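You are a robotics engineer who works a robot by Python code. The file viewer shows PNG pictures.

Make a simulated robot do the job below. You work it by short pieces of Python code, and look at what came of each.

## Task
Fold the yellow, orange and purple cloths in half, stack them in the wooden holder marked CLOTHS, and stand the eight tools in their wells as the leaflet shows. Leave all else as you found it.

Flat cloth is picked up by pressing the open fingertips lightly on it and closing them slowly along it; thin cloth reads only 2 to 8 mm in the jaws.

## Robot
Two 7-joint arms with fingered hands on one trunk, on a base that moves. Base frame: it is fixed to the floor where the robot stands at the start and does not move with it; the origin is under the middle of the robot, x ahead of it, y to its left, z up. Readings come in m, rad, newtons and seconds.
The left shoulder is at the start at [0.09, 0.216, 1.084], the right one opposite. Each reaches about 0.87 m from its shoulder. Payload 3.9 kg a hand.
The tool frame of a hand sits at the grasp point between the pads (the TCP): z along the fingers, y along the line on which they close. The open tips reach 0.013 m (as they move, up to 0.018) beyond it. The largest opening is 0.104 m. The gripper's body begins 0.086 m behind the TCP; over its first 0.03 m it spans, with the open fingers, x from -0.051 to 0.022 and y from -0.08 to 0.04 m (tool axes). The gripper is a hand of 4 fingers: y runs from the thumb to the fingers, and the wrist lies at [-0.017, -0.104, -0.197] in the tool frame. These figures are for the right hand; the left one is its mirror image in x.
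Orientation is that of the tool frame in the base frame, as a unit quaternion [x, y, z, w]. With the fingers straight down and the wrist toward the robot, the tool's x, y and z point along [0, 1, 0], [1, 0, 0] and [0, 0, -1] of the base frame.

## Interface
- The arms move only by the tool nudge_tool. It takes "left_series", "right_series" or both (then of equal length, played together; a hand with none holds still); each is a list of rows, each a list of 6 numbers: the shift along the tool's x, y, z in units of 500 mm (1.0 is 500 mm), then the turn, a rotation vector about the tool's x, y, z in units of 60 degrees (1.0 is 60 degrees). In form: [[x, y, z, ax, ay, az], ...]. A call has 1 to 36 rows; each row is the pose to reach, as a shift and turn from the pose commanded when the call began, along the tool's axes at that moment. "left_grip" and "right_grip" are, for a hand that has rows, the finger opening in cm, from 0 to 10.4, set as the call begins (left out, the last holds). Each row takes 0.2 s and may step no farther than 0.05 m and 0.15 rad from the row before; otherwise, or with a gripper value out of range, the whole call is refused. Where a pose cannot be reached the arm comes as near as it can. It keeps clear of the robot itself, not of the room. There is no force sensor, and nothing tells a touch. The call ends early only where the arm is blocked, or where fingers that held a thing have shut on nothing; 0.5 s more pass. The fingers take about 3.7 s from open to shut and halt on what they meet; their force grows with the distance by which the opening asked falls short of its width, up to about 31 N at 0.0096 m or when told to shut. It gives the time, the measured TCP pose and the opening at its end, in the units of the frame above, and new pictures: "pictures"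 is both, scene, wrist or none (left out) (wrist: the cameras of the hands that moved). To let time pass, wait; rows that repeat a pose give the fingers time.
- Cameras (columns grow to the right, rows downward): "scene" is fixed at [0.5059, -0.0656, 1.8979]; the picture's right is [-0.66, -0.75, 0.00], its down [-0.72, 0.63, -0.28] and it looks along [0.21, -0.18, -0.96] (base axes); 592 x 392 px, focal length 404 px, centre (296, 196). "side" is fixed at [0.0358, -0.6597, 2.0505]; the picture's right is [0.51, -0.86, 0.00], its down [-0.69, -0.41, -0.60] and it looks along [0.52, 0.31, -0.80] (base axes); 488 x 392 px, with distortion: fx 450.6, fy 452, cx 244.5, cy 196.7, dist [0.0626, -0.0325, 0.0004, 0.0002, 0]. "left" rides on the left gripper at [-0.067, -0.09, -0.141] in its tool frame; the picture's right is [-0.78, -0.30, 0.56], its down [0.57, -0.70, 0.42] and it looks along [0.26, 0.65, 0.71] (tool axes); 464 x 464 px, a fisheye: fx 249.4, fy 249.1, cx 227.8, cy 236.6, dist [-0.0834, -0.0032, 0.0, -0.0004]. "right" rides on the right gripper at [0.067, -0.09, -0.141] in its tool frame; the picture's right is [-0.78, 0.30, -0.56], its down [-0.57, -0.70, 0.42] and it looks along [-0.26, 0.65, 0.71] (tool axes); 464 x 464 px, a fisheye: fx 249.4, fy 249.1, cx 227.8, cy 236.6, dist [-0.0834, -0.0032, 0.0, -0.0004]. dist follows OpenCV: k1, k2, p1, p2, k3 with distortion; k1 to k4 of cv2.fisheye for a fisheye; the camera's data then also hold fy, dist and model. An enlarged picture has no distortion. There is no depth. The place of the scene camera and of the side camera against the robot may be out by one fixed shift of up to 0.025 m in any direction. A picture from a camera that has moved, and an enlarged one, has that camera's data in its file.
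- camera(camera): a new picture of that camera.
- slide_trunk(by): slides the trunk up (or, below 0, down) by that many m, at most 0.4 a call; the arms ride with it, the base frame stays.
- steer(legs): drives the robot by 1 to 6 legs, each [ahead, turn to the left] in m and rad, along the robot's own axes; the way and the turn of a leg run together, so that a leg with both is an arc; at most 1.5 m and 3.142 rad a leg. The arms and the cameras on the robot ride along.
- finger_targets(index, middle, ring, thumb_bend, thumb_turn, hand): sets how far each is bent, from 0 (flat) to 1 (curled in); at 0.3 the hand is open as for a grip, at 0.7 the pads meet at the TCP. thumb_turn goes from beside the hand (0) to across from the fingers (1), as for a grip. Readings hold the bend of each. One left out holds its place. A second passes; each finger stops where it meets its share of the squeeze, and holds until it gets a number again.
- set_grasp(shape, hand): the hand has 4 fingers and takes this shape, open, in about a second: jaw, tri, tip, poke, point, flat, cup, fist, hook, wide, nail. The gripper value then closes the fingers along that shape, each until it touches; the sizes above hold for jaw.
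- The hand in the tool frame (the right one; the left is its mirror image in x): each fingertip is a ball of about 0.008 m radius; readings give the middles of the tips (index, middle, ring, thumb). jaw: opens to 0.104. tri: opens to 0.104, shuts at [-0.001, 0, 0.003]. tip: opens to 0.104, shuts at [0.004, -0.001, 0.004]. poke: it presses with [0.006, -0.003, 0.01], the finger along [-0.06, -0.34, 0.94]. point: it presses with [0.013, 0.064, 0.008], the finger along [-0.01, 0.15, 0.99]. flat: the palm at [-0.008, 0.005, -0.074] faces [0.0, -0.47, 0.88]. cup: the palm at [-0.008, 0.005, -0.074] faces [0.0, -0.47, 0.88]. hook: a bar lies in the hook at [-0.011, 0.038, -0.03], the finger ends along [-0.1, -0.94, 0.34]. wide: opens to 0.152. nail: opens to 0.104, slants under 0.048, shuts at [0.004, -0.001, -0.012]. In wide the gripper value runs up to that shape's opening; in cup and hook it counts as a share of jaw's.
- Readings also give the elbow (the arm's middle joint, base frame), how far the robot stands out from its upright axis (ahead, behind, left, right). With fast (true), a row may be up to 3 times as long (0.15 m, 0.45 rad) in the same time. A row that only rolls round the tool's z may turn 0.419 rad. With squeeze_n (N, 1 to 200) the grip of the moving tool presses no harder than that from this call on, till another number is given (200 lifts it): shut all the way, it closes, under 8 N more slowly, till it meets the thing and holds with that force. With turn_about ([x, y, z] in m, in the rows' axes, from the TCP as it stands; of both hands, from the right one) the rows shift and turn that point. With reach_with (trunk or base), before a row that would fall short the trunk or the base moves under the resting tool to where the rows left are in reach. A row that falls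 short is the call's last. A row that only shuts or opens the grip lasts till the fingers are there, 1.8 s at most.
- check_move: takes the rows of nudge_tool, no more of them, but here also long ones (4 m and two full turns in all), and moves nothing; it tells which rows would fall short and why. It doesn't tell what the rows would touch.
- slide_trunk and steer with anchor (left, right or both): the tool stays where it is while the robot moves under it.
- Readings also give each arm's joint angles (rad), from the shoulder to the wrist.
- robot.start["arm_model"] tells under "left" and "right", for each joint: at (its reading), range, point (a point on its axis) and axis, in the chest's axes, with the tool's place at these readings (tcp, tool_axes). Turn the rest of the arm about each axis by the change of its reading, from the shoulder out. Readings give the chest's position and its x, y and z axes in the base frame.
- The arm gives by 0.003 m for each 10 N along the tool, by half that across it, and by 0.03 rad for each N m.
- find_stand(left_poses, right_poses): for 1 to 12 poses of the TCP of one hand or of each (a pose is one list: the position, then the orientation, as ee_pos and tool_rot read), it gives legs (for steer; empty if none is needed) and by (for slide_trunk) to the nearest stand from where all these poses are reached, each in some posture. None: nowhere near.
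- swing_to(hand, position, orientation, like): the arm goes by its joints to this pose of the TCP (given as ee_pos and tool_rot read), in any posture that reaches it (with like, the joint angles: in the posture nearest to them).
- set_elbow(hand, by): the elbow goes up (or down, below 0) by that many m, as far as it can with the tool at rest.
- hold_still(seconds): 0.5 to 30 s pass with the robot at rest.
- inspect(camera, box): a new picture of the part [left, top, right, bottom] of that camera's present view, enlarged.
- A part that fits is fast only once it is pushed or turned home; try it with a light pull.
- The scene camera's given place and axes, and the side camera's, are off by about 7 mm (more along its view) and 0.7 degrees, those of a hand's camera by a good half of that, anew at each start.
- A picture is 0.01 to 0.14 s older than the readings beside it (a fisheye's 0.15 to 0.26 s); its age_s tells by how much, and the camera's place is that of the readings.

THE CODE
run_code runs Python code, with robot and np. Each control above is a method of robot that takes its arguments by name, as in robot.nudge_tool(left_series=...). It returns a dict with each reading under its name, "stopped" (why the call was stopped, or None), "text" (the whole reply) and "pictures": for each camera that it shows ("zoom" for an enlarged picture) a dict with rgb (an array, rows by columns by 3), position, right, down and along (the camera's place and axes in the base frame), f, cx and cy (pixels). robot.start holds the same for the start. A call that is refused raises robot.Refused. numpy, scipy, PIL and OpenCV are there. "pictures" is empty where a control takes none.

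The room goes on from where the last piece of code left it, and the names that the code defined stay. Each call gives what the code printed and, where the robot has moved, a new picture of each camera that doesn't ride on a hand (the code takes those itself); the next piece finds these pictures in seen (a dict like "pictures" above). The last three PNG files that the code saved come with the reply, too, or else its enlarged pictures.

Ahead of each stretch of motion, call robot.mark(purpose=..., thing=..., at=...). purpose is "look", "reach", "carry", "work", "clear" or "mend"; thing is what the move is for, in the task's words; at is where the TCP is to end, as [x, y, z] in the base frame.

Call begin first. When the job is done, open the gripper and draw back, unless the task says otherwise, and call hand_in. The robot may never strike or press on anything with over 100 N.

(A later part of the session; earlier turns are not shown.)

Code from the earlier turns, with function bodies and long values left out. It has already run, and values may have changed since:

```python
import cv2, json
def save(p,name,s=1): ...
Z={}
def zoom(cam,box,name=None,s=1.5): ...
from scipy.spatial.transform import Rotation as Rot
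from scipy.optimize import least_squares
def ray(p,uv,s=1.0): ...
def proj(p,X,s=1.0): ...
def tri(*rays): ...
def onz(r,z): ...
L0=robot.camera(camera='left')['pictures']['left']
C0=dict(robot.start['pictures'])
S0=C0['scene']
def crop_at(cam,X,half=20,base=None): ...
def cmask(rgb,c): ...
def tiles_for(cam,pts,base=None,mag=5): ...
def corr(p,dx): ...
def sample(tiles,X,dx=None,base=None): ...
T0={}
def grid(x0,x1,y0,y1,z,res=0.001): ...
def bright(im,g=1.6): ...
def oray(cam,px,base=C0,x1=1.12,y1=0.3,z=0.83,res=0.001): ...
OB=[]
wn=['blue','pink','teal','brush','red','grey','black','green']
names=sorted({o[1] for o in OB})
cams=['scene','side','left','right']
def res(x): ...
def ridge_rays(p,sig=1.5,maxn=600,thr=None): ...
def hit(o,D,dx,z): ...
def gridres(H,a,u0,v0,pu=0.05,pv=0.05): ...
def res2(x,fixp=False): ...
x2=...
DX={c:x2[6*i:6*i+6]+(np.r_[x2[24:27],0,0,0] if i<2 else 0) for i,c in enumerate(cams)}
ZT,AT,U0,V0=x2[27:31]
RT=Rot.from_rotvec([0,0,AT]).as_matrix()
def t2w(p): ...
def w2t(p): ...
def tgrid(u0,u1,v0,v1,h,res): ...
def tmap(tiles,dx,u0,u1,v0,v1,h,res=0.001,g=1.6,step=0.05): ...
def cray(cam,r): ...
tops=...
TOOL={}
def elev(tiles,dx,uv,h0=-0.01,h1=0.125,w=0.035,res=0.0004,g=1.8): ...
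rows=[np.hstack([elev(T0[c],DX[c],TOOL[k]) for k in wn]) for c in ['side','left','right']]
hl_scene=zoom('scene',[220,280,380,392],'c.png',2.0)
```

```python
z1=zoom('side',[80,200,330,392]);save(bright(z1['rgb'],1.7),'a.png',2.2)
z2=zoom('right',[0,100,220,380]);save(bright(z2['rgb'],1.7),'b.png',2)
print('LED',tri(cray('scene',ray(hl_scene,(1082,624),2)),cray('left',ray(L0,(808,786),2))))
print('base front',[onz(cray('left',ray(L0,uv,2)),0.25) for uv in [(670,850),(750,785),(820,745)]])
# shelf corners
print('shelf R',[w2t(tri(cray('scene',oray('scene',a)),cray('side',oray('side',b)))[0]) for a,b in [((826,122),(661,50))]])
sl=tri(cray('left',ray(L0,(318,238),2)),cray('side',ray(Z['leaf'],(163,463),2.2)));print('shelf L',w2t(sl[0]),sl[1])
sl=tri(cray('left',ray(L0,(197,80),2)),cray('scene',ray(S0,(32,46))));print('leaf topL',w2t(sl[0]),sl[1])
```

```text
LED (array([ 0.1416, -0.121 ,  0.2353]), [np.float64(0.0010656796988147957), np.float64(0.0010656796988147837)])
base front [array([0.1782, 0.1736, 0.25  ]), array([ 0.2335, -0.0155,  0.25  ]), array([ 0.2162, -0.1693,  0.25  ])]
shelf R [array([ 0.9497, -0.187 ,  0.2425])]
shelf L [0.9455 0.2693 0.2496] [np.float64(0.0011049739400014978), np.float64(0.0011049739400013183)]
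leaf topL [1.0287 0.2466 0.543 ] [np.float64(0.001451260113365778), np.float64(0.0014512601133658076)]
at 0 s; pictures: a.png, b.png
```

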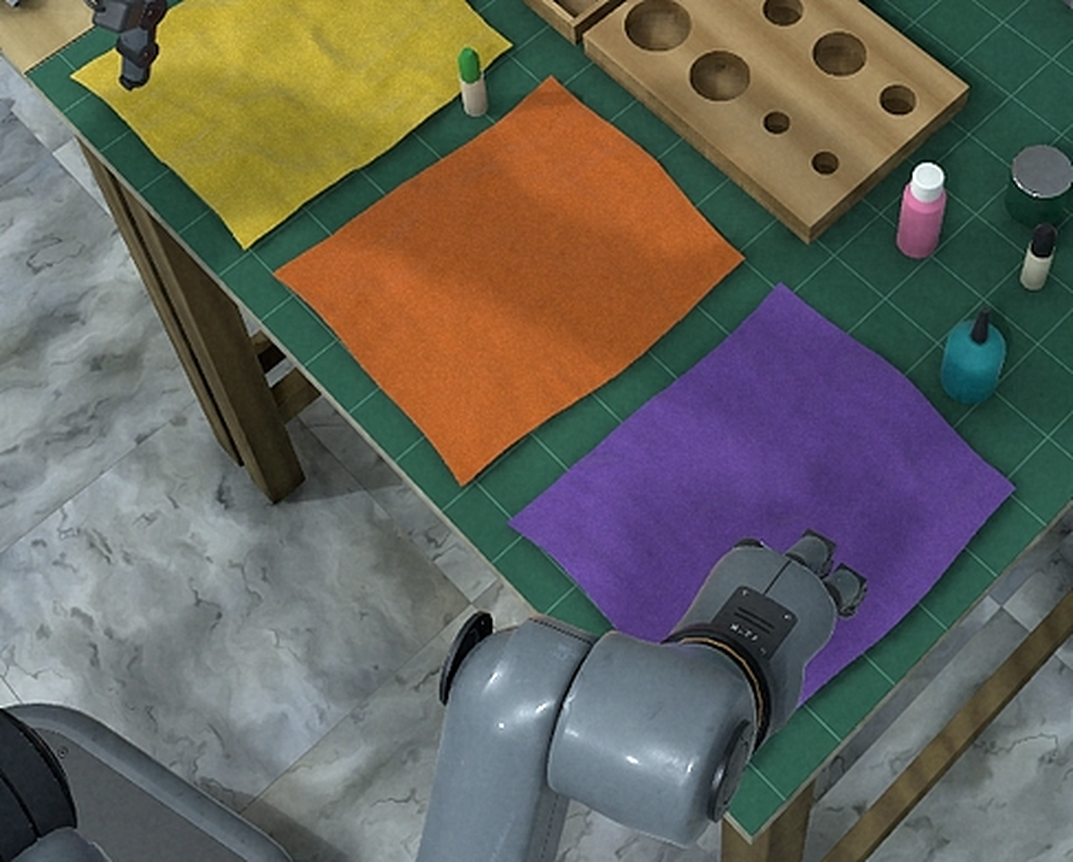

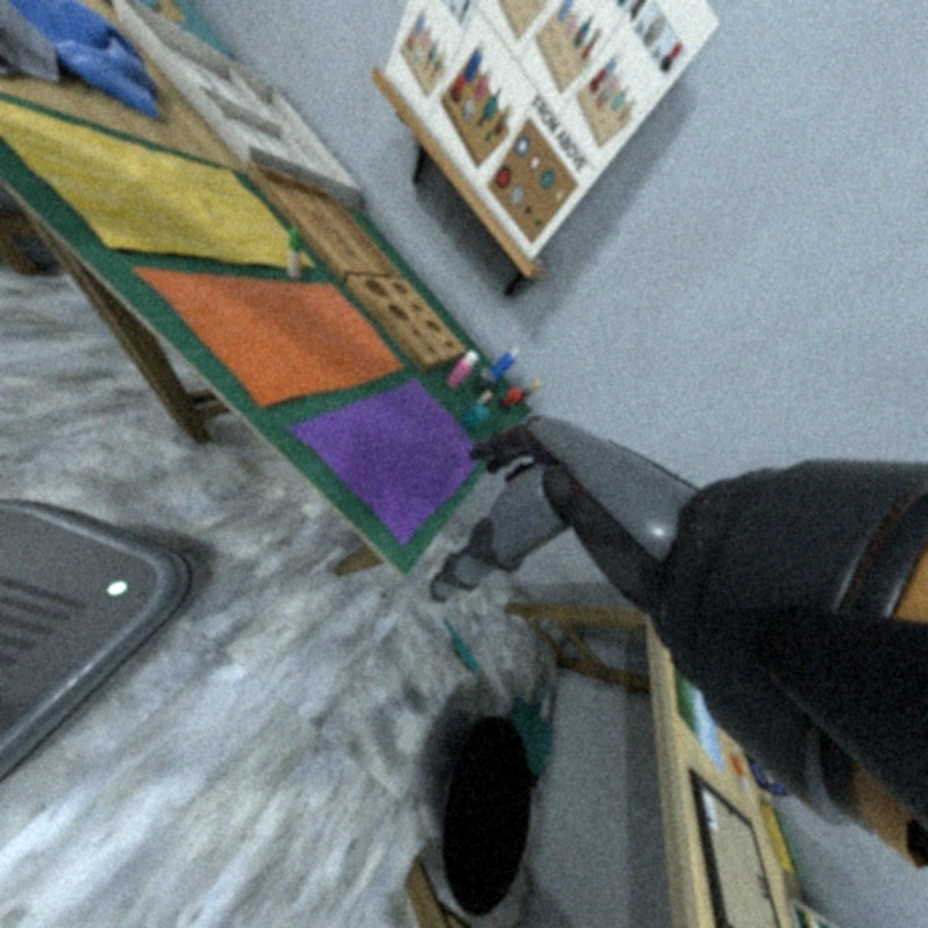

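```python
AM=robot.start['arm_model']
def fk(side,q):
    m=AM[side];R=np.eye(3);t=np.zeros(3);pts=[]
    for i in range(7):
        a=np.array(m['axis'][i]);p=np.array(m['point'][i])
        pts.append(R@p+t)
        Ri=Rot.from_rotvec(a/np.linalg.norm(a)*(q[i]-m['at'][i])).as_matrix()
        t=R@(p-Ri@p)+t;R=R@Ri
    return R@np.array(m['tcp'])+t,R@np.array(m['tool_axes']).T,np.array(pts)
RD=np.array([[0,1,0],[1,0,0],[0,0,-1.]]).T
def ori(yaw=0,pitch=0,roll=0):
    """tool orientation in table frame: yaw about up, pitch>0 fingers lean forward, roll about the forward axis"""
    return Rot.from_euler('ZYX',[yaw,-pitch,roll],degrees=True).as_matrix()@RD
def ik(side,p,R,q0,chest,w=0.02):
    cp,cR=chest;pl=cR.T@(p-cp);Rl=cR.T@R;rg=np.array(AM[side]['range'])
    def f(q):
        a,b,_=fk(side,q)
        return np.r_[(a-pl)*10,Rot.from_matrix(b@Rl.T).as_rotvec()*2,w*(q-q0)]
    s=least_squares(f,np.clip(q0,rg[:,0]+0.051,rg[:,1]-0.051),bounds=(rg[:,0]+0.05,rg[:,1]-0.05),max_nfev=60)
    a,b,pts=fk(side,s.x)
    return s.x,np.linalg.norm(a-pl),pts@cR.T+cp
qL=np.array(robot.start['left_joint angles']);qR=np.array(robot.start['right_joint angles'])
keys=[('left','Y',[0.598,0.303,0.015],ori(-12)),('right','Y',[0.598,0.127,0.015],ori(12)),
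('left','P',[0.598,-0.208,0.015],ori(-12)),('right','P',[0.598,-0.386,0.015],ori(12)),
('left','Pup',[0.598,-0.208,0.23],ori(-12)),('right','Pup',[0.598,-0.386,0.23],ori(12)),
('left','H',[0.93,0.30,0.14],ori(-12,20)),('right','H',[0.93,0.123,0.14],ori(12,20)),
('left','H2',[0.80,0.30,0.035],ori(-12,30)),('right','H2',[0.80,0.123,0.035],ori(12,30)),
('right','brush',[1.017,-0.374,0.04],ori(0,25)),('right','wblue',[0.892,0.036,0.08],ori(0,25))]
for bu,bv,dz in [(0.16,0,0.05),(0.20,0,0.05),(0.20,0.0,0.15),(0.20,-0.03,0.1)]:
    chest=(np.array([bu,bv,1.061+dz-ZT]),np.eye(3));print(bu,bv,dz)
    for side,n,p,R in keys:
        q,e,pts=ik(side,np.array(p),R,qL if side=='left' else qR,chest)
        print('  ',side,n,'err %.3f'%e,np.round(q,2),'elbow',np.round(pts[3],2))
LP=[list(t2w(p))+list(Rot.from_matrix(RT@R).as_quat()) for s_,n,p,R in keys if s_=='left']
RP=[list(t2w(p))+list(Rot.from_matrix(RT@R).as_quat()) for s_,n,p,R in keys if s_=='right']
print(robot.find_stand(left_poses=LP,right_poses=RP)['text'])
```

```text
0.16 0 0.05
   left Y err 0.000 [ 1.03  1.96 -1.72  2.46  0.43 -0.47  1.26] elbow [0.25 0.5  0.4 ]
   right Y err 0.000 [ 0.43 -0.01 -1.03  1.88 -0.17 -1.7   0.93] elbow [ 0.36 -0.19  0.05]
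   left P err 0.000 [ 1.49  0.21 -1.62  1.79  0.73 -1.4   1.86] elbow [0.53 0.17 0.29]
   right P err 0.000 [-0.36  0.79  0.26  2.31  0.86 -1.26  0.06] elbow [ 0.16 -0.43  0.12]
   left Pup err 0.000 [ 1.82  0.36 -1.27  1.87  1.18 -1.58  1.69] elbow [0.53 0.18 0.41]
   right Pup err 0.000 [-0.18  1.22  0.68  2.33  1.43 -1.54  0.31] elbow [ 0.22 -0.5   0.23]
   left H err 0.000 [ 1.19  1.23 -1.29  1.49  1.04 -0.47  0.69] elbow [0.43 0.44 0.32]
   right H err 0.000 [ 1.15 -0.12 -0.5   0.87 -0.04 -0.99  0.71] elbow [ 0.49 -0.12  0.2 ]
   left H2 err 0.000 [ 0.17  1.14 -0.53  1.86  0.14 -0.39  1.02] elbow [0.29 0.48 0.18]
   right H2 err 0.000 [ 0.48 -0.1  -0.74  1.41 -0.57 -0.93  0.91] elbow [ 0.38 -0.16  0.06]
   right brush err 0.000 [ 1.    0.42 -0.03  0.58  0.53 -0.52 -0.16] elbow [ 0.5  -0.29  0.2 ]
   right wblue err 0.000 [ 0.76 -0.01 -0.58  1.26 -0.36 -1.08  0.91] elbow [ 0.45 -0.18  0.11]
0.2 0 0.05
   left Y err 0.000 [ 0.02  2.18 -0.81  2.46 -0.03 -0.3   1.84] elbow [0.29 0.47 0.45]
   right Y err 0.000 [ 0.37  0.01 -1.12  1.97 -0.23 -1.76  0.97] elbow [ 0.39 -0.19  0.04]
   left P err 0.000 [ 1.5   0.19 -1.64  1.88  0.73 -1.47  1.94] elbow [0.57 0.17 0.29]
   right P err 0.000 [-0.51  0.74  0.34  2.41  0.88 -1.24  0.03] elbow [ 0.16 -0.42  0.12]
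   left Pup err 0.000 [ 1.84  0.35 -1.25  1.96  1.2  -1.63  1.79] elbow [0.57 0.18 0.41]
   right Pup err 0.000 [-0.28  1.12  0.83  2.44  1.46 -1.62  0.29] elbow [ 0.23 -0.49  0.2 ]
   left H err 0.000 [ 1.14  1.36 -1.29  1.68  0.91 -0.46  0.84] elbow [0.44 0.47 0.33]
   right H err 0.000 [ 1.   -0.1  -0.55  1.12 -0.09 -1.12  0.72] elbow [ 0.52 -0.13  0.17]
   left H2 err 0.000 [-0.02  1.11 -0.38  2.    0.14 -0.42  0.94] elbow [0.29 0.48 0.17]
   right H2 err 0.000 [ 0.4  -0.05 -0.82  1.55 -0.6  -1.    0.93] elbow [ 0.4  -0.18  0.05]
   right brush err 0.000 [ 0.75  0.39  0.05  0.99  0.4  -0.68 -0.07] elbow [ 0.5  -0.31  0.14]
   right wblue err 0.000 [ 0.66  0.02 -0.64  1.44 -0.38 -1.17  0.91] elbow [ 0.47 -0.19  0.09]
0.2 0.0 0.15
   left Y err 0.000 [ 0.61  1.78 -1.61  2.26 -0.24 -0.43  1.77] elbow [0.31 0.51 0.45]
   right Y err 0.000 [ 0.14  0.   -1.12  1.78 -0.4  -1.45  0.94] elbow [ 0.32 -0.19  0.12]
   left P err 0.000 [ 1.33  0.09 -1.8   1.69  0.54 -1.35  1.98] elbow [0.56 0.16 0.33]
   right P err 0.000 [-0.51  0.59  0.16  2.23  0.71 -1.07 -0.12] elbow [ 0.15 -0.38  0.19]
   left Pup err 0.000 [ 1.69  0.28 -1.43  1.98  0.98 -1.56  1.88] elbow [0.58 0.17 0.46]
   right Pup err 0.001 [-1.1   1.37  1.01  2.46  1.41 -0.9   0.31] elbow [ 0.16 -0.49  0.43]
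   left H err 0.000 [ 0.89  1.22 -1.2   1.55  0.6  -0.36  0.98] elbow [0.45 0.46 0.37]
   right H err 0.000 [ 0.86 -0.16 -0.55  0.98 -0.25 -0.91  0.78] elbow [ 0.49 -0.13  0.23]
   left H2 err 0.000 [-0.06  0.81 -0.39  1.77  0.05 -0.29  0.73] elbow [0.28 0.43 0.2 ]
   right H2 err 0.000 [ 0.32 -0.06 -0.83  1.3  -0.82 -0.77  1.17] elbow [ 0.38 -0.18  0.14]
   right brush err 0.000 [ 0.8   0.32  0.12  0.66  0.49 -0.43 -0.3 ] elbow [ 0.51 -0.28  0.25]
   right wblue err 0.000 [ 0.54 -0.02 -0.65  1.24 -0.56 -0.93  1.05] elbow [ 0.44 -0.18  0.17]
0.2 -0.03 0.1
   left Y err 0.000 [ 0.96  1.98 -1.9   2.35 -0.1  -0.31  1.64] elbow [0.28 0.47 0.45]
   right Y err 0.000 [ 0.3  -0.06 -1.15  1.79 -0.31 -1.61  1.  ] elbow [ 0.36 -0.2   0.09]
   left P err 0.000 [ 1.38  0.24 -1.73  1.9   0.58 -1.43  1.96] elbow [0.57 0.16 0.3 ]
   right P err 0.000 [-0.51  0.66  0.15  2.38  0.69 -1.16  0.04] elbow [ 0.15 -0.43  0.15]
   left Pup err 0.000 [ 1.73  0.41 -1.33  2.09  1.08 -1.61  1.84] elbow [0.58 0.17 0.43]
   right Pup err 0.007 [-1.1   1.45  1.2   2.46  1.59 -1.01  0.36] elbow [ 0.17 -0.53  0.4 ]
   left H err 0.000 [ 1.04  1.34 -1.3   1.6   0.85 -0.35  0.84] elbow [0.44 0.44 0.36]
   right H err 0.000 [ 1.   -0.18 -0.58  0.95 -0.18 -0.99  0.81] elbow [ 0.51 -0.14  0.21]
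   left H2 err 0.000 [-0.07  1.   -0.34  1.87  0.19 -0.31  0.76] elbow [0.28 0.43 0.19]
   right H2 err 0.000 [ 0.42 -0.09 -0.87  1.35 -0.71 -0.91  1.11] elbow [ 0.4  -0.19  0.1 ]
   right brush err 0.000 [ 0.74  0.29  0.08  0.91  0.3  -0.58 -0.07] elbow [ 0.5  -0.31  0.18]
   right wblue err 0.000 [ 0.64 -0.04 -0.69  1.27 -0.48 -1.07  1.03] elbow [ 0.46 -0.2   0.14]
legs: [[0.0, -0.321], [0.2372, 0.0], [0.0, 0.321]]
by: 0.1
at 0 s; pictures: scene, side
```

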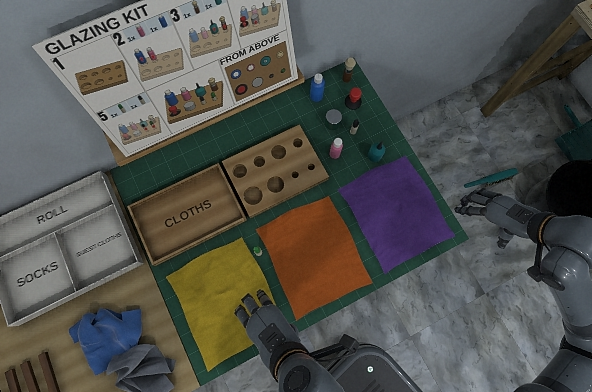

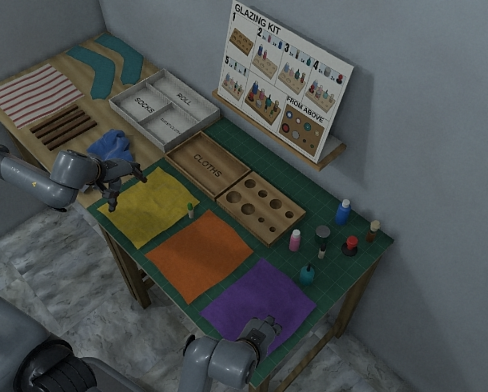

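```python
LAST={}
def upd(r):
    LAST.update({k:v for k,v in r.items() if k not in('pictures',)});return r
def meas(side,r=None):
    r=r or LAST
    return np.array(r[side+'_ee_pos'],float),Rot.from_quat(r[side+'_tool_rot']).as_matrix()
def eul(Rw):
    e=Rot.from_matrix(RT.T@Rw@RD.T).as_euler('ZYX',degrees=True);return np.array([e[0],-e[1],e[2]])
def show(sides=('left','right')):
    print('t',LAST['t'],'stopped',LAST['stopped'],'base',LAST['robot x, y, heading'],'chest',w2t(LAST['chest position']))
    for s_ in sides:
        p,R=meas(s_);print(s_,'tcp',w2t(p),'ypr',np.round(eul(R),1),'gap',LAST[s_+'_finger_gap'],'elbow',np.round(w2t(LAST[s_+'_elbow']),2),'q',LAST[s_+'_joint angles'])
        print('    bend',LAST[s_+'_bend'],'tips',LAST[s_+'_fingertips'])
robot.mark(purpose='reach',thing='yellow cloth (standing place at the table)',at=list(map(float,t2w([0.686,-0.01,0.266]))))
upd(robot.steer(legs=[[0.03,-0.255],[0.148,0]]));show()
upd(robot.slide_trunk(by=0.13,anchor='both'));show()
```

```text
t 2.9 stopped None base [0.1792, -0.04, -0.251] chest [0.1815 0.0043 0.2577]
left tcp [ 0.6877 -0.0073  0.2671] ypr [ 0.1  0.2 -0.3] gap 0.1037 elbow [0.52 0.35 0.37] q [1.726, 0.915, -1.082, 2.1, 1.339, -1.679, 1.529]
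    bend [0.3, 0.3, 0.3, 0.3, 0.98] tips [[-0.011, 0.0579, 0.0034], [0.011, 0.0602, 0.0042], [0.0346, 0.0594, 0.0001], [0.0001, -0.0606, 0.0018]]
right tcp [ 0.5374 -0.4871  0.1773] ypr [ 0.5  0.4 -0.3] gap 0.1037 elbow [ 0.18 -0.47  0.13] q [-0.386, 0.974, 1.038, 2.332, 1.391, -1.714, 0.154]
    bend [0.3, 0.3, 0.3, 0.3, 0.98] tips [[0.0124, 0.0588, 0.0029], [-0.011, 0.0607, 0.0041], [-0.0349, 0.0601, -0.001], [0.0003, -0.0601, 0.0011]]
t 5.3 stopped None base [0.1792, -0.04, -0.251] chest [0.1826 0.0041 0.385 ]
left tcp [ 0.6883 -0.0077  0.2659] ypr [ 0.1  0.1 -0.4] gap 0.1037 elbow [0.53 0.36 0.45] q [1.538, 0.902, -1.281, 2.229, 1.049, -1.548, 1.667]
    bend [0.3, 0.3, 0.3, 0.3, 0.98] tips [[-0.011, 0.0579, 0.0034], [0.011, 0.0602, 0.0042], [0.0346, 0.0594, 0.0001], [0.0001, -0.0606, 0.0018]]
right tcp [ 0.5383 -0.4874  0.176 ] ypr [ 0.5  0.4 -0.3] gap 0.1037 elbow [ 0.13 -0.42  0.21] q [-0.534, 0.726, 0.784, 2.377, 1.119, -1.456, -0.002]
    bend [0.3, 0.3, 0.3, 0.3, 0.98] tips [[0.0124, 0.0588, 0.0029], [-0.011, 0.0607, 0.0041], [-0.0349, 0.0601, -0.001], [0.0003, -0.0601, 0.0011]]
at 5 s; pictures: scene, side
```

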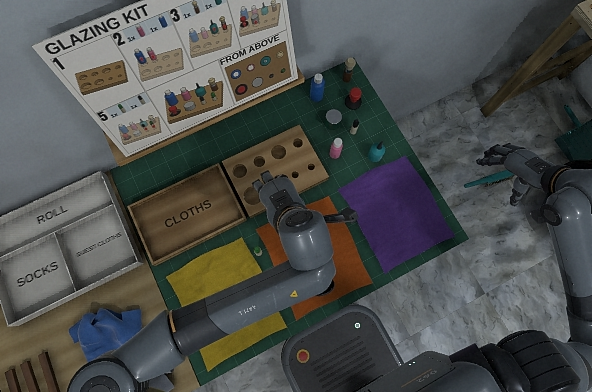

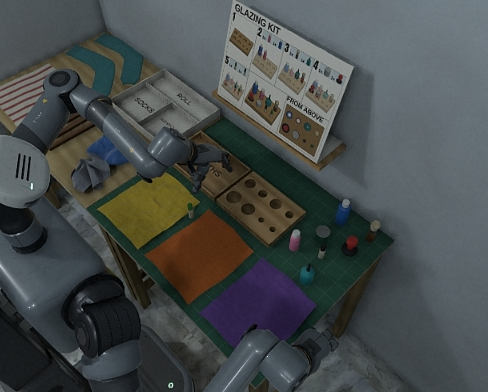

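```python
from scipy.interpolate import PchipInterpolator, CubicSpline
CMD={}
def sync(sides=('left','right')):
    for s_ in sides: CMD[s_]=meas(s_)
sync()
def cmdT(side):
    p,R=CMD[side];return w2t(p),eul(R)
def plan(wps,speed=0.2,rspeed=0.5,n=None,ease=True):
    """wps: {side:[(uvh,ypr),...]} in table frame -> {side:[(p_w,R_w)...]} rows, smooth through the waypoints"""
    K={}
    for s_,l in wps.items():
        p,e=cmdT(s_);K[s_]=np.array([np.r_[p,e]]+[np.r_[a,b] for a,b in l],float)
    seg=np.max([np.maximum(np.linalg.norm(np.diff(k[:,:3],axis=0),axis=1)/speed,np.radians(np.linalg.norm(np.diff(k[:,3:],axis=0),axis=1))/rspeed) for k in K.values()],0)+1e-3
    tt=np.r_[0,np.cumsum(seg)];Ttot=tt[-1]
    N=n or int(np.ceil(Ttot/0.2*(1.25 if ease else 1)))
    N=max(N,1)
    while True:
        s=np.arange(1,N+1)/N
        if ease and N>2:
            a=0.2;vm=1/(1-a)
            s=np.where(s<a,vm*s*s/(2*a),np.where(s>1-a,1-vm*(1-s)**2/(2*a),vm*(s-a/2)))
        out={};ok=True
        for s_,k in K.items():
            Y=PchipInterpolator(tt,k)(s*Ttot) if len(k)>2 else k[0]+(k[1]-k[0])*s[:,None]
            out[s_]=[(t2w(y[:3]),RT@ori(*y[3:])) for y in Y]
            pr=CMD[s_]
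            for q in out[s_]:
                if np.linalg.norm(q[0]-pr[0])>0.0495 or Rot.from_matrix(pr[1].T@q[1]).magnitude()>0.148: ok=False
                pr=q
        if ok: return out
        N+=1
def rows(side,poses):
    p0,R0=CMD[side]
    return [[float(v) for v in np.r_[R0.T@(p-p0)/0.5,Rot.from_matrix(R0.T@R).as_rotvec()/np.radians(60)]] for p,R in poses]
def check(P):
    r=robot.check_move(**{s_+'_series':rows(s_,l) for s_,l in P.items()});print('check:',r['text'][:700]);return r
def run(P,grip=None,**kw):
    a={s_+'_series':rows(s_,l) for s_,l in P.items()}
    if grip is not None:
        for s_ in P:
            g=grip.get(s_) if isinstance(grip,dict) else grip
            if g is not None: a[s_+'_grip']=float(g)
    r=upd(robot.nudge_tool(**a,**kw))
    for s_,l in P.items():
        CMD[s_]=l[-1]
        m=meas(s_);d=m[0]-l[-1][0]
        print(s_,len(l),'rows; meas-cmd mm (table axes)',np.round(d@RT*1000,1),'rot deg',np.round(np.degrees(Rot.from_matrix(m[1]@l[-1][1].T).as_rotvec()@RT),2))
    if r['stopped']: print('STOPPED',r['stopped'],r['text'][:600])
    return r
def mark(purpose,thing,at): robot.mark(purpose=purpose,thing=thing,at=[float(v) for v in t2w(at)])
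# camera pose from the grid
gu,gv=np.meshgrid(np.arange(0.445,1.07,0.01),np.arange(-0.43,0.355,0.01))
GM=t2w(np.stack([gu.ravel(),gv.ravel(),np.zeros(gu.size)],1))
HP=[]
def locate(cam,init=None,maxd=0.55,mag=4,name=None):
    b=robot.camera(camera=cam)['pictures'][cam]
    pts=GM[np.linalg.norm(GM-b['position'],axis=1)<maxd]
    tl=tiles_for(cam,pts,b,mag)
    D=np.vstack([ridge_rays(p,2.2,400) for p in tl])
    Rc=np.stack([b['right'],b['down'],b['along']],1)
    if init is None:
        Rc0=np.stack([C0[cam][k] for k in('right','down','along')],1)
        init=np.r_[Rc@Rc0.T@DX[cam][:3],Rc@Rc0.T@DX[cam][3:]]
    H=hit(b['position'],D,init,ZT);ht=w2t(H)
    ok=(D[:,2]<-0.2)&(ht[:,0]>0.445)&(ht[:,0]<1.065)&(ht[:,1]>-0.43)&(ht[:,1]<0.355)&(np.linalg.norm(H-b['position'],axis=1)<maxd+0.05)
    D=D[ok];dx=np.array(init,float)
    for sc in (0.006,0.003,0.001,0.0004):
        def f(x):
            e=gridres(hit(b['position'],D,x,ZT),AT,U0,V0)/sc
            return np.r_[np.sign(e)*np.sqrt(np.log1p(e*e)),(x-init)/np.r_[[0.008]*3,[0.012]*3]]
        s=least_squares(f,dx,x_scale=0.01,max_nfev=40);dx=s.x
    e=gridres(hit(b['position'],D,dx,ZT),AT,U0,V0)
    sd=np.sqrt(np.diag(np.linalg.inv(s.jac.T@s.jac)))
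    p,R=meas(cam)
    rec=dict(cam=cam,base=b,tiles=tl,dx=dx,p=p,R=R,n=len(D),inl=float(np.mean(np.abs(e)<0.0007)),sd=sd,q=LAST[cam+'_joint angles'],name=name)
    HP.append(rec)
    print(cam,'pts',len(D),'inl %.2f'%rec['inl'],'dpos(table) mm',np.round(dx[:3]@RT*1000,1),'drot(table) mrad',np.round(dx[3:]@RT*1000,1),'| tool axes',np.round(R.T@dx[:3]*1000,1),np.round(R.T@dx[3:]*1000,1),'sd',np.round(sd*1000,2))
    return rec
for cam in('left','right'):
    p,R=meas(cam,robot.start);HP.append(dict(cam=cam,base=C0[cam],tiles=T0[cam],dx=DX[cam],p=p,R=R,name='start'))
    print(cam,'start: table',np.round(DX[cam][:3]@RT*1000,1),np.round(DX[cam][3:]@RT*1000,1),'tool',np.round(R.T@DX[cam][:3]*1000,1),np.round(R.T@DX[cam][3:]*1000,1))
a=locate('left',maxd=0.75,name='stand');b=locate('right',maxd=0.7,name='stand')
save(bright(a['base']['rgb']),'a.png',1.5);save(bright(b['base']['rgb']),'b.png',1.5)
P=plan({'left':[([0.62,0.22,0.2],[-8,0,0]),([0.598,0.302,0.07],[-12,0,0])],'right':[([0.56,-0.02,0.17],[10,0,0]),([0.598,0.128,0.07],[12,0,0])]})
check(P)
```

```text
left start: table [ 1.6 -0.2 -2.2] [5.2 9.1 3.9] tool [-0.6  1.4  2.3] [ 7.4  7.3 -3.9]
right start: table [-1.5 -0.   3.3] [ 2.1 14.   0.7] tool [ 0.3 -1.4 -3.3] [13.   5.6 -0.7]
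left pts 4268 inl 0.94 dpos(table) mm [ 1.7  0.4 -4. ] drot(table) mrad [8.7 5.8 3.6] | tool axes [0.4 1.7 4. ] [ 5.8  8.7 -3.7] sd [0.04 0.04 0.02 0.08 0.09 0.04]
right pts 1683 inl 0.99 dpos(table) mm [-1.6  2.1  3.6] drot(table) mrad [ 4.6 12.7  1.1] | tool axes [ 2.1 -1.6 -3.6] [12.7  4.7 -1.2] sd [0.05 0.11 0.08 0.26 0.19 0.09]
check: left hand would fall short: row 12, 13 (row 12: joint 4, 6 at its end (1 is at the shoulder); short by 0.011 m and 0.0 rad; another posture of the arm reaches the last pose; with reach_with the robot looks for a place from which the rows are in reach)
right hand would fall short: row 4, 5, 6, 7, 8, 9, 10, 11, 12, 13, 14, 15, 16, 17, 18, 19, 20, 21 (row 4: joint 4 at its end (1 is at the shoulder); short by 0.031 m and 0.017 rad; another posture of the arm reaches the last pose; with reach_with the robot looks for a place from which the rows are in reach)
left fingertips at the last pose, as now bent (base frame): [[0.702, 0.105, 0.872], [0.713, 0.125, 0.871], [0.724, 0.147, 0.875], [0.601, 0
at 5 s; pictures: scene, side, a.png, b.png
```

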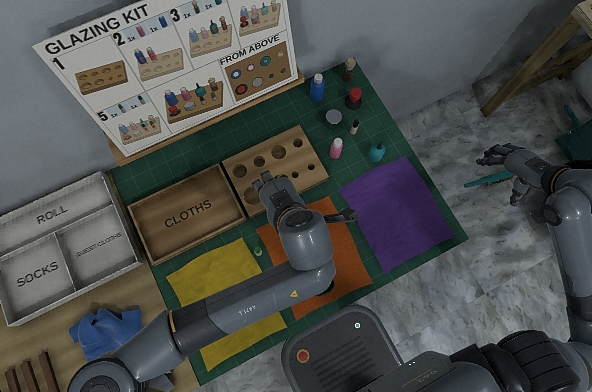

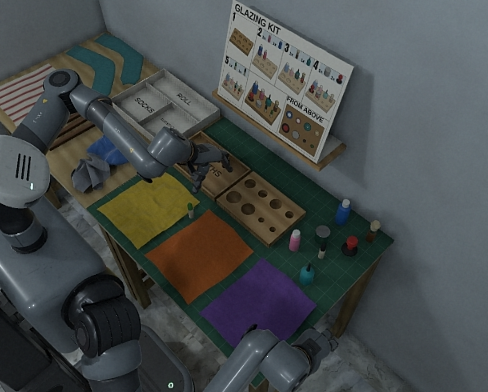

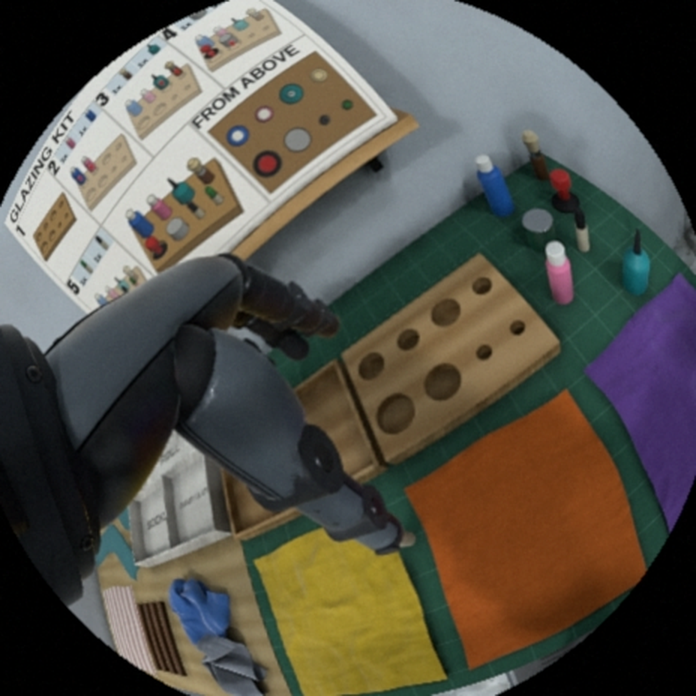

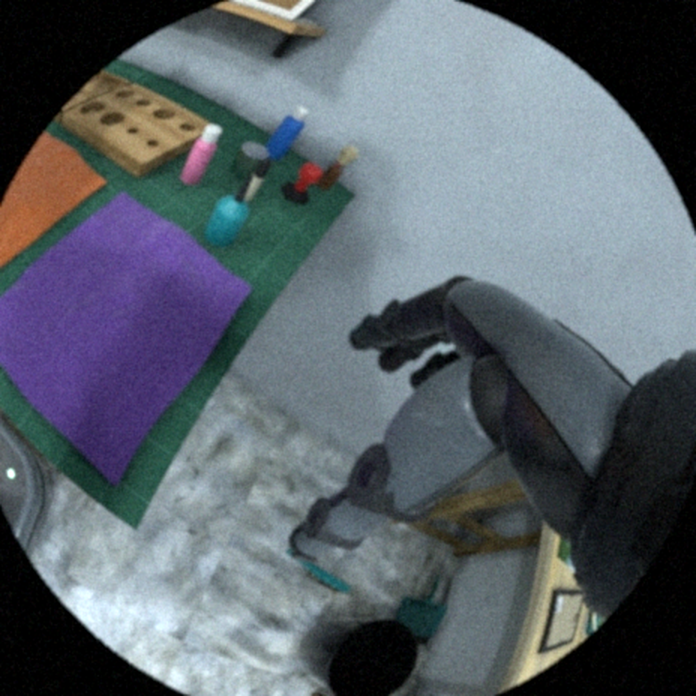

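```python
def check(P,n=900):
    r=robot.check_move(**{s_+'_series':rows(s_,l) for s_,l in P.items()})
    t='\n'.join(l for l in r['text'].split('\n') if 'fingertips' not in l)
    print('check(%d rows):'%len(list(P.values())[0]),t[:n]);return r
PA=plan({'left':[([0.69,0.10,0.20],[-4,0,0]),([0.66,0.24,0.12],[-9,0,0]),([0.598,0.302,0.06],[-12,0,0])],
        'right':[([0.63,-0.33,0.16],[4,0,0]),([0.63,-0.06,0.13],[9,0,0]),([0.585,0.128,0.06],[12,0,0])]})
r=check(PA);print(r.keys())
PB=plan({'left':[([0.69,0.10,0.20],[-4,0,0]),([0.66,0.24,0.12],[-9,0,0]),([0.598,0.302,0.06],[-12,0,0]),([0.598,0.302,0.012],[-12,0,0]),([0.66,0.302,0.17],[-12,5,0]),([0.90,0.30,0.15],[-12,20,0]),([0.80,0.30,0.035],[-12,30,0])],
        'right':[([0.63,-0.33,0.16],[4,0,0]),([0.63,-0.06,0.13],[9,0,0]),([0.598,0.128,0.06],[12,0,0]),([0.598,0.128,0.012],[12,0,0]),([0.66,0.128,0.17],[12,5,0]),([0.90,0.126,0.15],[12,20,0]),([0.80,0.126,0.035],[12,30,0])]},speed=0.3)
PB={k:v[1::2] for k,v in PB.items()}
r=check(PB)
```

```text
check(21 rows): every row is in reach
dict_keys(['stopped', 'text', 'every row is in reach', 'left fingertips at the last pose, as now bent (base frame)', 'right fingertips at the last pose, as now bent (base frame)', 'pictures'])
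check(22 rows): every row is in reach
at 5 s; pictures: scene, side
```

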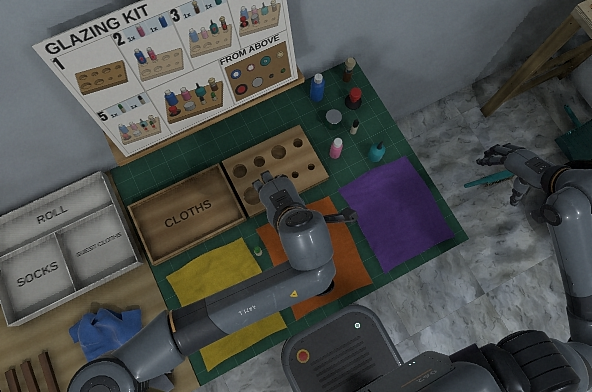

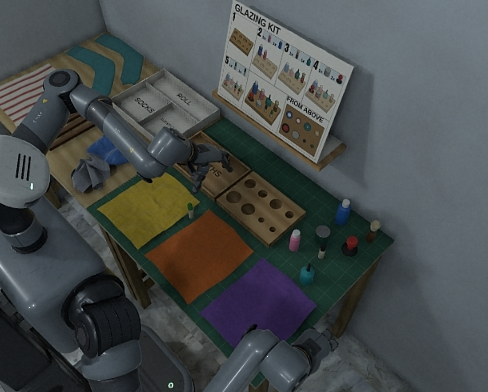

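```python
mark('reach','yellow cloth',[0.597,0.214,0.09])
upd(robot.set_grasp(shape='tri',hand='left'));upd(robot.set_grasp(shape='tri',hand='right'));show()
PA=plan({'left':[([0.69,0.10,0.20],[-4,0,0]),([0.66,0.24,0.135],[-9,0,0]),([0.596,0.301,0.095],[-12,0,0])],
        'right':[([0.63,-0.33,0.16],[4,0,0]),([0.63,-0.06,0.135],[9,0,0]),([0.598,0.127,0.095],[12,0,0])]})
r=check(PA)
if r.get('every row is in reach') is not None or 'every row is in reach' in r['text']:
    run(PA,grip=5.5);show()
    a=locate('left',maxd=0.55,name='hoverY');b=locate('right',maxd=0.55,name='hoverY')
    save(bright(a['base']['rgb']),'a.png',2);save(bright(b['base']['rgb']),'b.png',2)
```

```text
t 7.1 stopped None base [0.1792, -0.04, -0.251] chest [0.1825 0.0042 0.385 ]
left tcp [ 0.6885 -0.0078  0.2664] ypr [ 0.1  0.1 -0.4] gap 0.1037 elbow [0.53 0.36 0.45] q [1.538, 0.902, -1.281, 2.227, 1.051, -1.548, 1.667]
    bend [0.3, 0.3, 0.95, 0.3, 0.98] tips [[-0.011, 0.0579, 0.0034], [0.011, 0.0602, 0.0042], [0.0298, -0.0071, -0.0541], [0.0001, -0.0606, 0.0018]]
right tcp [ 0.5383 -0.4869  0.1768] ypr [ 0.5  0.4 -0.3] gap 0.104 elbow [ 0.13 -0.42  0.21] q [-0.534, 0.726, 0.785, 2.377, 1.119, -1.457, -0.002]
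    bend [0.3, 0.3, 0.92, 0.3, 0.98] tips [[0.0124, 0.0588, 0.0029], [-0.011, 0.0607, 0.0041], [-0.0296, -0.008, -0.0496], [0.0003, -0.0601, 0.0011]]
check(21 rows): every row is in reach
left 21 rows; meas-cmd mm (table axes) [-0.3  0.8  1.7] rot deg [ 0.17 -0.16  0.36]
right 21 rows; meas-cmd mm (table axes) [-0.5 -0.1  0.4] rot deg [-0.16 -0.04 -0.31]
t 12.0 stopped None base [0.1792, -0.04, -0.251] chest [0.1828 0.0045 0.3878]
left tcp [0.5957 0.3018 0.0967] ypr [-11.6   0.1   0.2] gap 0.0554 elbow [0.26 0.5  0.5 ] q [0.34, 2.039, -1.059, 2.508, 0.295, -0.431, 1.456]
    bend [0.49, 0.49, 0.95, 0.48, 1.0] tips [[-0.0098, 0.0352, 0.003], [0.0105, 0.0344, 0.0036], [0.031, -0.0069, -0.0526], [0.0002, -0.036, 0.0029]]
right tcp [0.5975 0.1269 0.0954] ypr [11.7  0.  -0.2] gap 0.0554 elbow [ 0.45 -0.23  0.17] q [0.654, 0.211, -1.208, 2.014, 0.07, -1.756, 1.25]
    bend [0.49, 0.49, 0.95, 0.48, 1.0] tips [[0.0095, 0.0343, 0.0042], [-0.0111, 0.0346, 0.0041], [-0.0304, -0.0063, -0.0532], [-0.0001, -0.0364, 0.0023]]
left pts 2655 inl 0.99 dpos(table) mm [ 0.2  1.9 -2.8] drot(table) mrad [12.4  5.7  1.5] | tool axes [ 1.9 -0.2  2.8] [ 8.1 11.  -1.5] sd [0.02 0.04 0.04 0.15 0.08 0.06]
right pts 2606 inl 0.98 dpos(table) mm [-3.5  0.9  7. ] drot(table) mrad [ 0.3 11.   9.2] | tool axes [ 1.6 -3.2 -7. ] [10.7  2.5 -9.2] sd [0.05 0.05 0.03 0.18 0.18 0.07]
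at 12 s; pictures: scene, side, a.png, b.png
```

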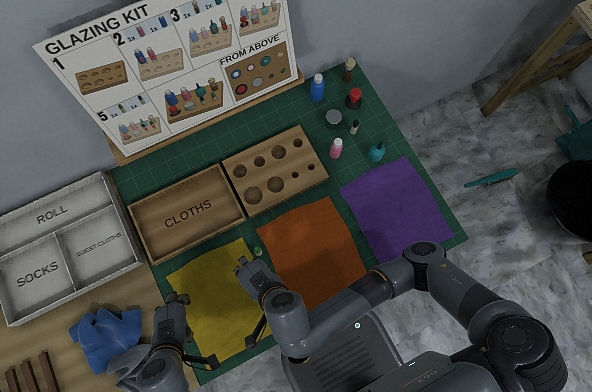

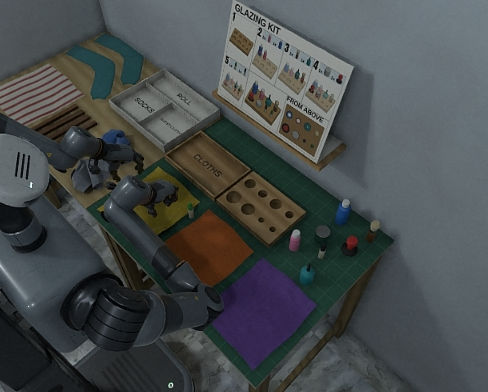

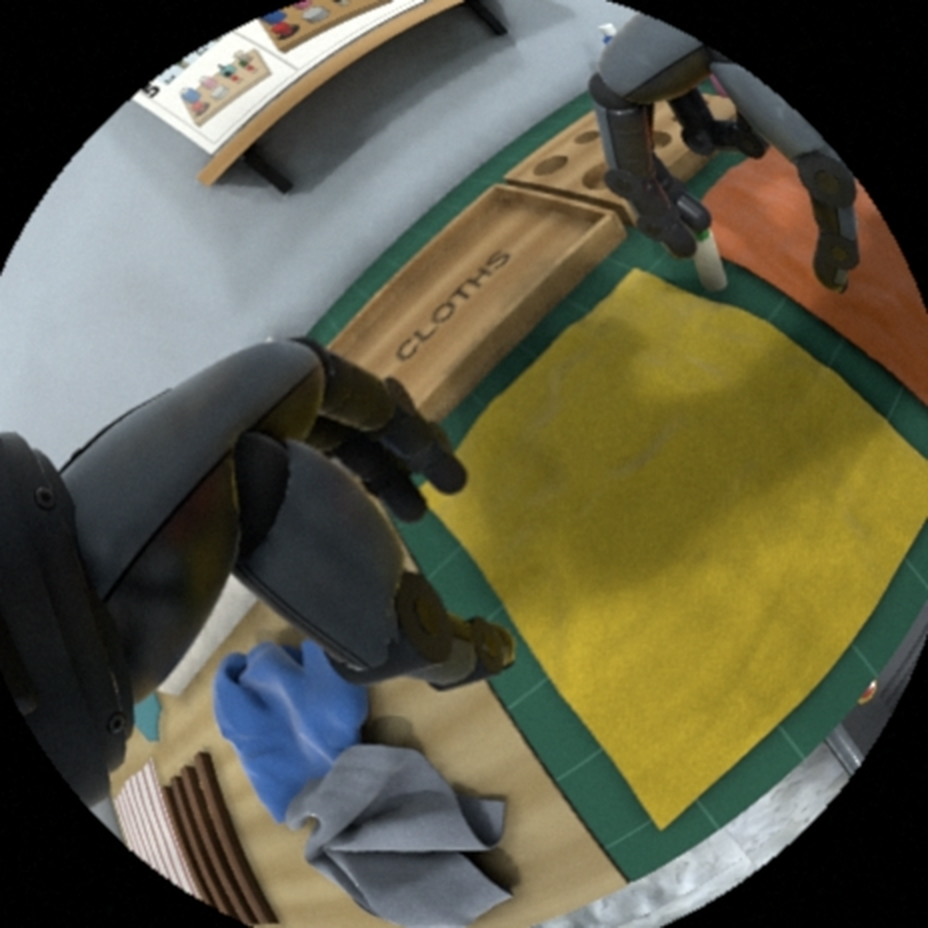

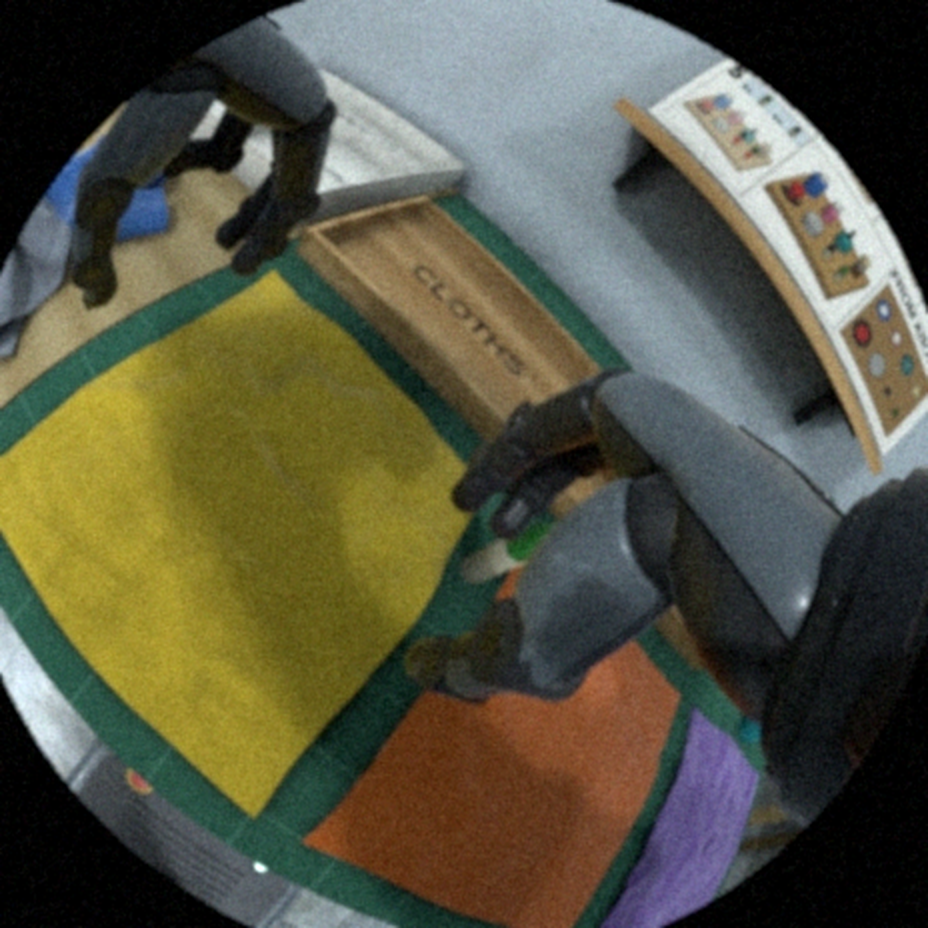

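```python
CUR={'left':HP[-2],'right':HP[-1]}
def cdx(cam): return CUR[cam]['dx'] if cam in('left','right') else DX[cam]
def cbase(cam): return CUR[cam]['base'] if cam in('left','right') else C0[cam]
def view(cam,X,half):
    """zoom around world point X, corrected camera"""
    b=corr(cbase(cam),cdx(cam));uv=proj(b,X)[0];H,W=b['rgb'].shape[:2];hw=half*W/H
    cx=np.clip(uv[0],hw,W-hw);cy=np.clip(uv[1],half,H-half)
    return corr(zoom(cam,[cx-hw,cy-half,cx+hw,cy+half]),cdx(cam))
def tips_w(side):
    p,R=meas(side);return p+np.array(LAST[side+'_fingertips'])@R.T
def draw_ball(im,p,X,r=0.008,col=(255,255,0),s=1):
    o=p['position'];d=X-o;d/=np.linalg.norm(d);a=np.cross(d,[0.3,0.2,1]);a/=np.linalg.norm(a);b=np.cross(d,a)
    th=np.linspace(0,2*np.pi,24,endpoint=False)
    for q in proj(p,X+r*(np.cos(th)[:,None]*a+np.sin(th)[:,None]*b),s): cv2.circle(im,(int(round(q[0])),int(round(q[1]))),1,col,-1)
VW={};ims={}
for side in('left','right'):
    T=tips_w(side);row=[]
    for cam,half in(('left',75 if side=='left' else 60),('right',75 if side=='right' else 60),('side',33)):
        p=view(cam,T[[0,1,3]].mean(0),half);VW[side,cam]=p
        im=bright(p['rgb'],2.2).copy()
        for X in T[[0,1,3]]: draw_ball(im,p,X)
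        im=np.pad(im,((0,464-im.shape[0]),(0,0),(0,0)));row.append(im)
    ims[side]=np.hstack(row)
save(ims['left'],'a.png');save(ims['right'],'b.png')
```

```text
at 12 s; pictures: a.png, b.png
```

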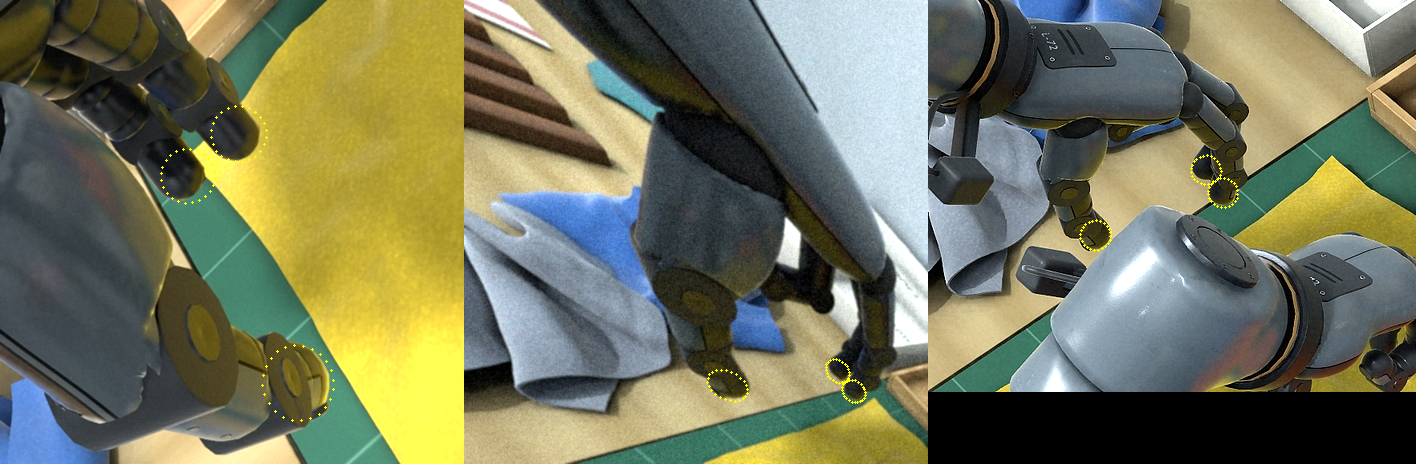

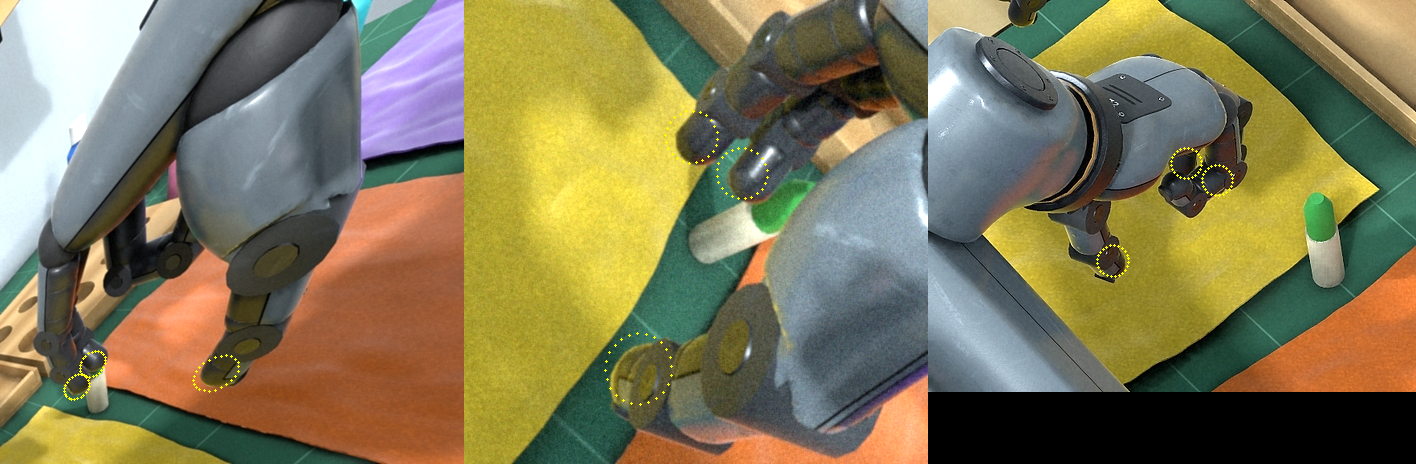

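```python
mark('reach','yellow cloth',[0.597,0.214,0.011])
P=plan({'left':[([0.596,0.301,0.025],[-12,0,0]),([0.596,0.301,0.0105],[-12,0,0])],
        'right':[([0.599,0.128,0.025],[12,0,0]),([0.599,0.128,0.0105],[12,0,0])]},speed=0.08)
run(P);show()
def relocate(name=None,maxd=0.4,cams_=('left','right')):
    for c in cams_:
        prev=CUR[c];Rp=prev['R'];Rn=meas(c)[1]
        CUR[c]=locate(c,init=np.r_[Rn@Rp.T@prev['dx'][:3],Rn@Rp.T@prev['dx'][3:]],maxd=maxd,name=name)
relocate('pressY',0.45)
def tipviews(side,g=2.2):
    T=tips_w(side);row=[]
    for cam,half in(('left',75 if side=='left' else 50),('right',75 if side=='right' else 50),('side',33)):
        p=view(cam,T[[0,1,3]].mean(0),half)
        im=bright(p['rgb'],g).copy()
        for X in T[[0,1,3]]: draw_ball(im,p,X)
        im=np.pad(im,((0,464-im.shape[0]),(0,0),(0,0)));row.append(im)
    return np.hstack(row)
save(np.vstack([tipviews('left',1.6),tipviews('right',1.6)]),'a.png')
```

```text
left 7 rows; meas-cmd mm (table axes) [0.4 0.9 2.2] rot deg [ 0.17 -0.32 -0.21]
right 7 rows; meas-cmd mm (table axes) [-1.  -0.1  0.5] rot deg [-0.22 -0.13  0.18]
t 13.9 stopped None base [0.1792, -0.04, -0.251] chest [0.1819 0.0042 0.3878]
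left tcp [0.5964 0.3019 0.0127] ypr [-12.2   0.3   0.2] gap 0.0554 elbow [0.28 0.52 0.42] q [0.239, 1.749, -1.126, 2.307, 0.03, -0.482, 1.508]
    bend [0.49, 0.49, 0.95, 0.48, 1.0] tips [[-0.0098, 0.0352, 0.003], [0.0105, 0.0344, 0.0036], [0.031, -0.0069, -0.0526], [-0.0006, -0.0373, 0.0036]]
right tcp [0.598  0.1279 0.011 ] ypr [12.2  0.1 -0.2] gap 0.0554 elbow [ 0.43 -0.25  0.15] q [0.569, 0.248, -1.311, 1.868, -0.023, -1.541, 1.304]
    bend [0.49, 0.49, 0.95, 0.48, 1.0] tips [[0.0095, 0.0343, 0.0042], [-0.0111, 0.0346, 0.0041], [-0.0304, -0.0063, -0.0532], [-0.0001, -0.0364, 0.0023]]
left pts 2174 inl 0.99 dpos(table) mm [-1.2  2.1 -3.7] drot(table) mrad [12.8  8.3  0.1] | tool axes [ 1.8 -1.6  3.7] [10.8 10.7  0. ] sd [0.08 0.05 0.03 0.29 0.5  0.15]
right pts 2167 inl 1.00 dpos(table) mm [-3.6  4.5  7. ] drot(table) mrad [ 1.2 12.6  9.4] | tool axes [ 5.2 -2.6 -7. ] [12.1  3.9 -9.5] sd [0.04 0.04 0.03 0.25 0.19 0.11]
at 14 s; pictures: scene, side, a.png
```

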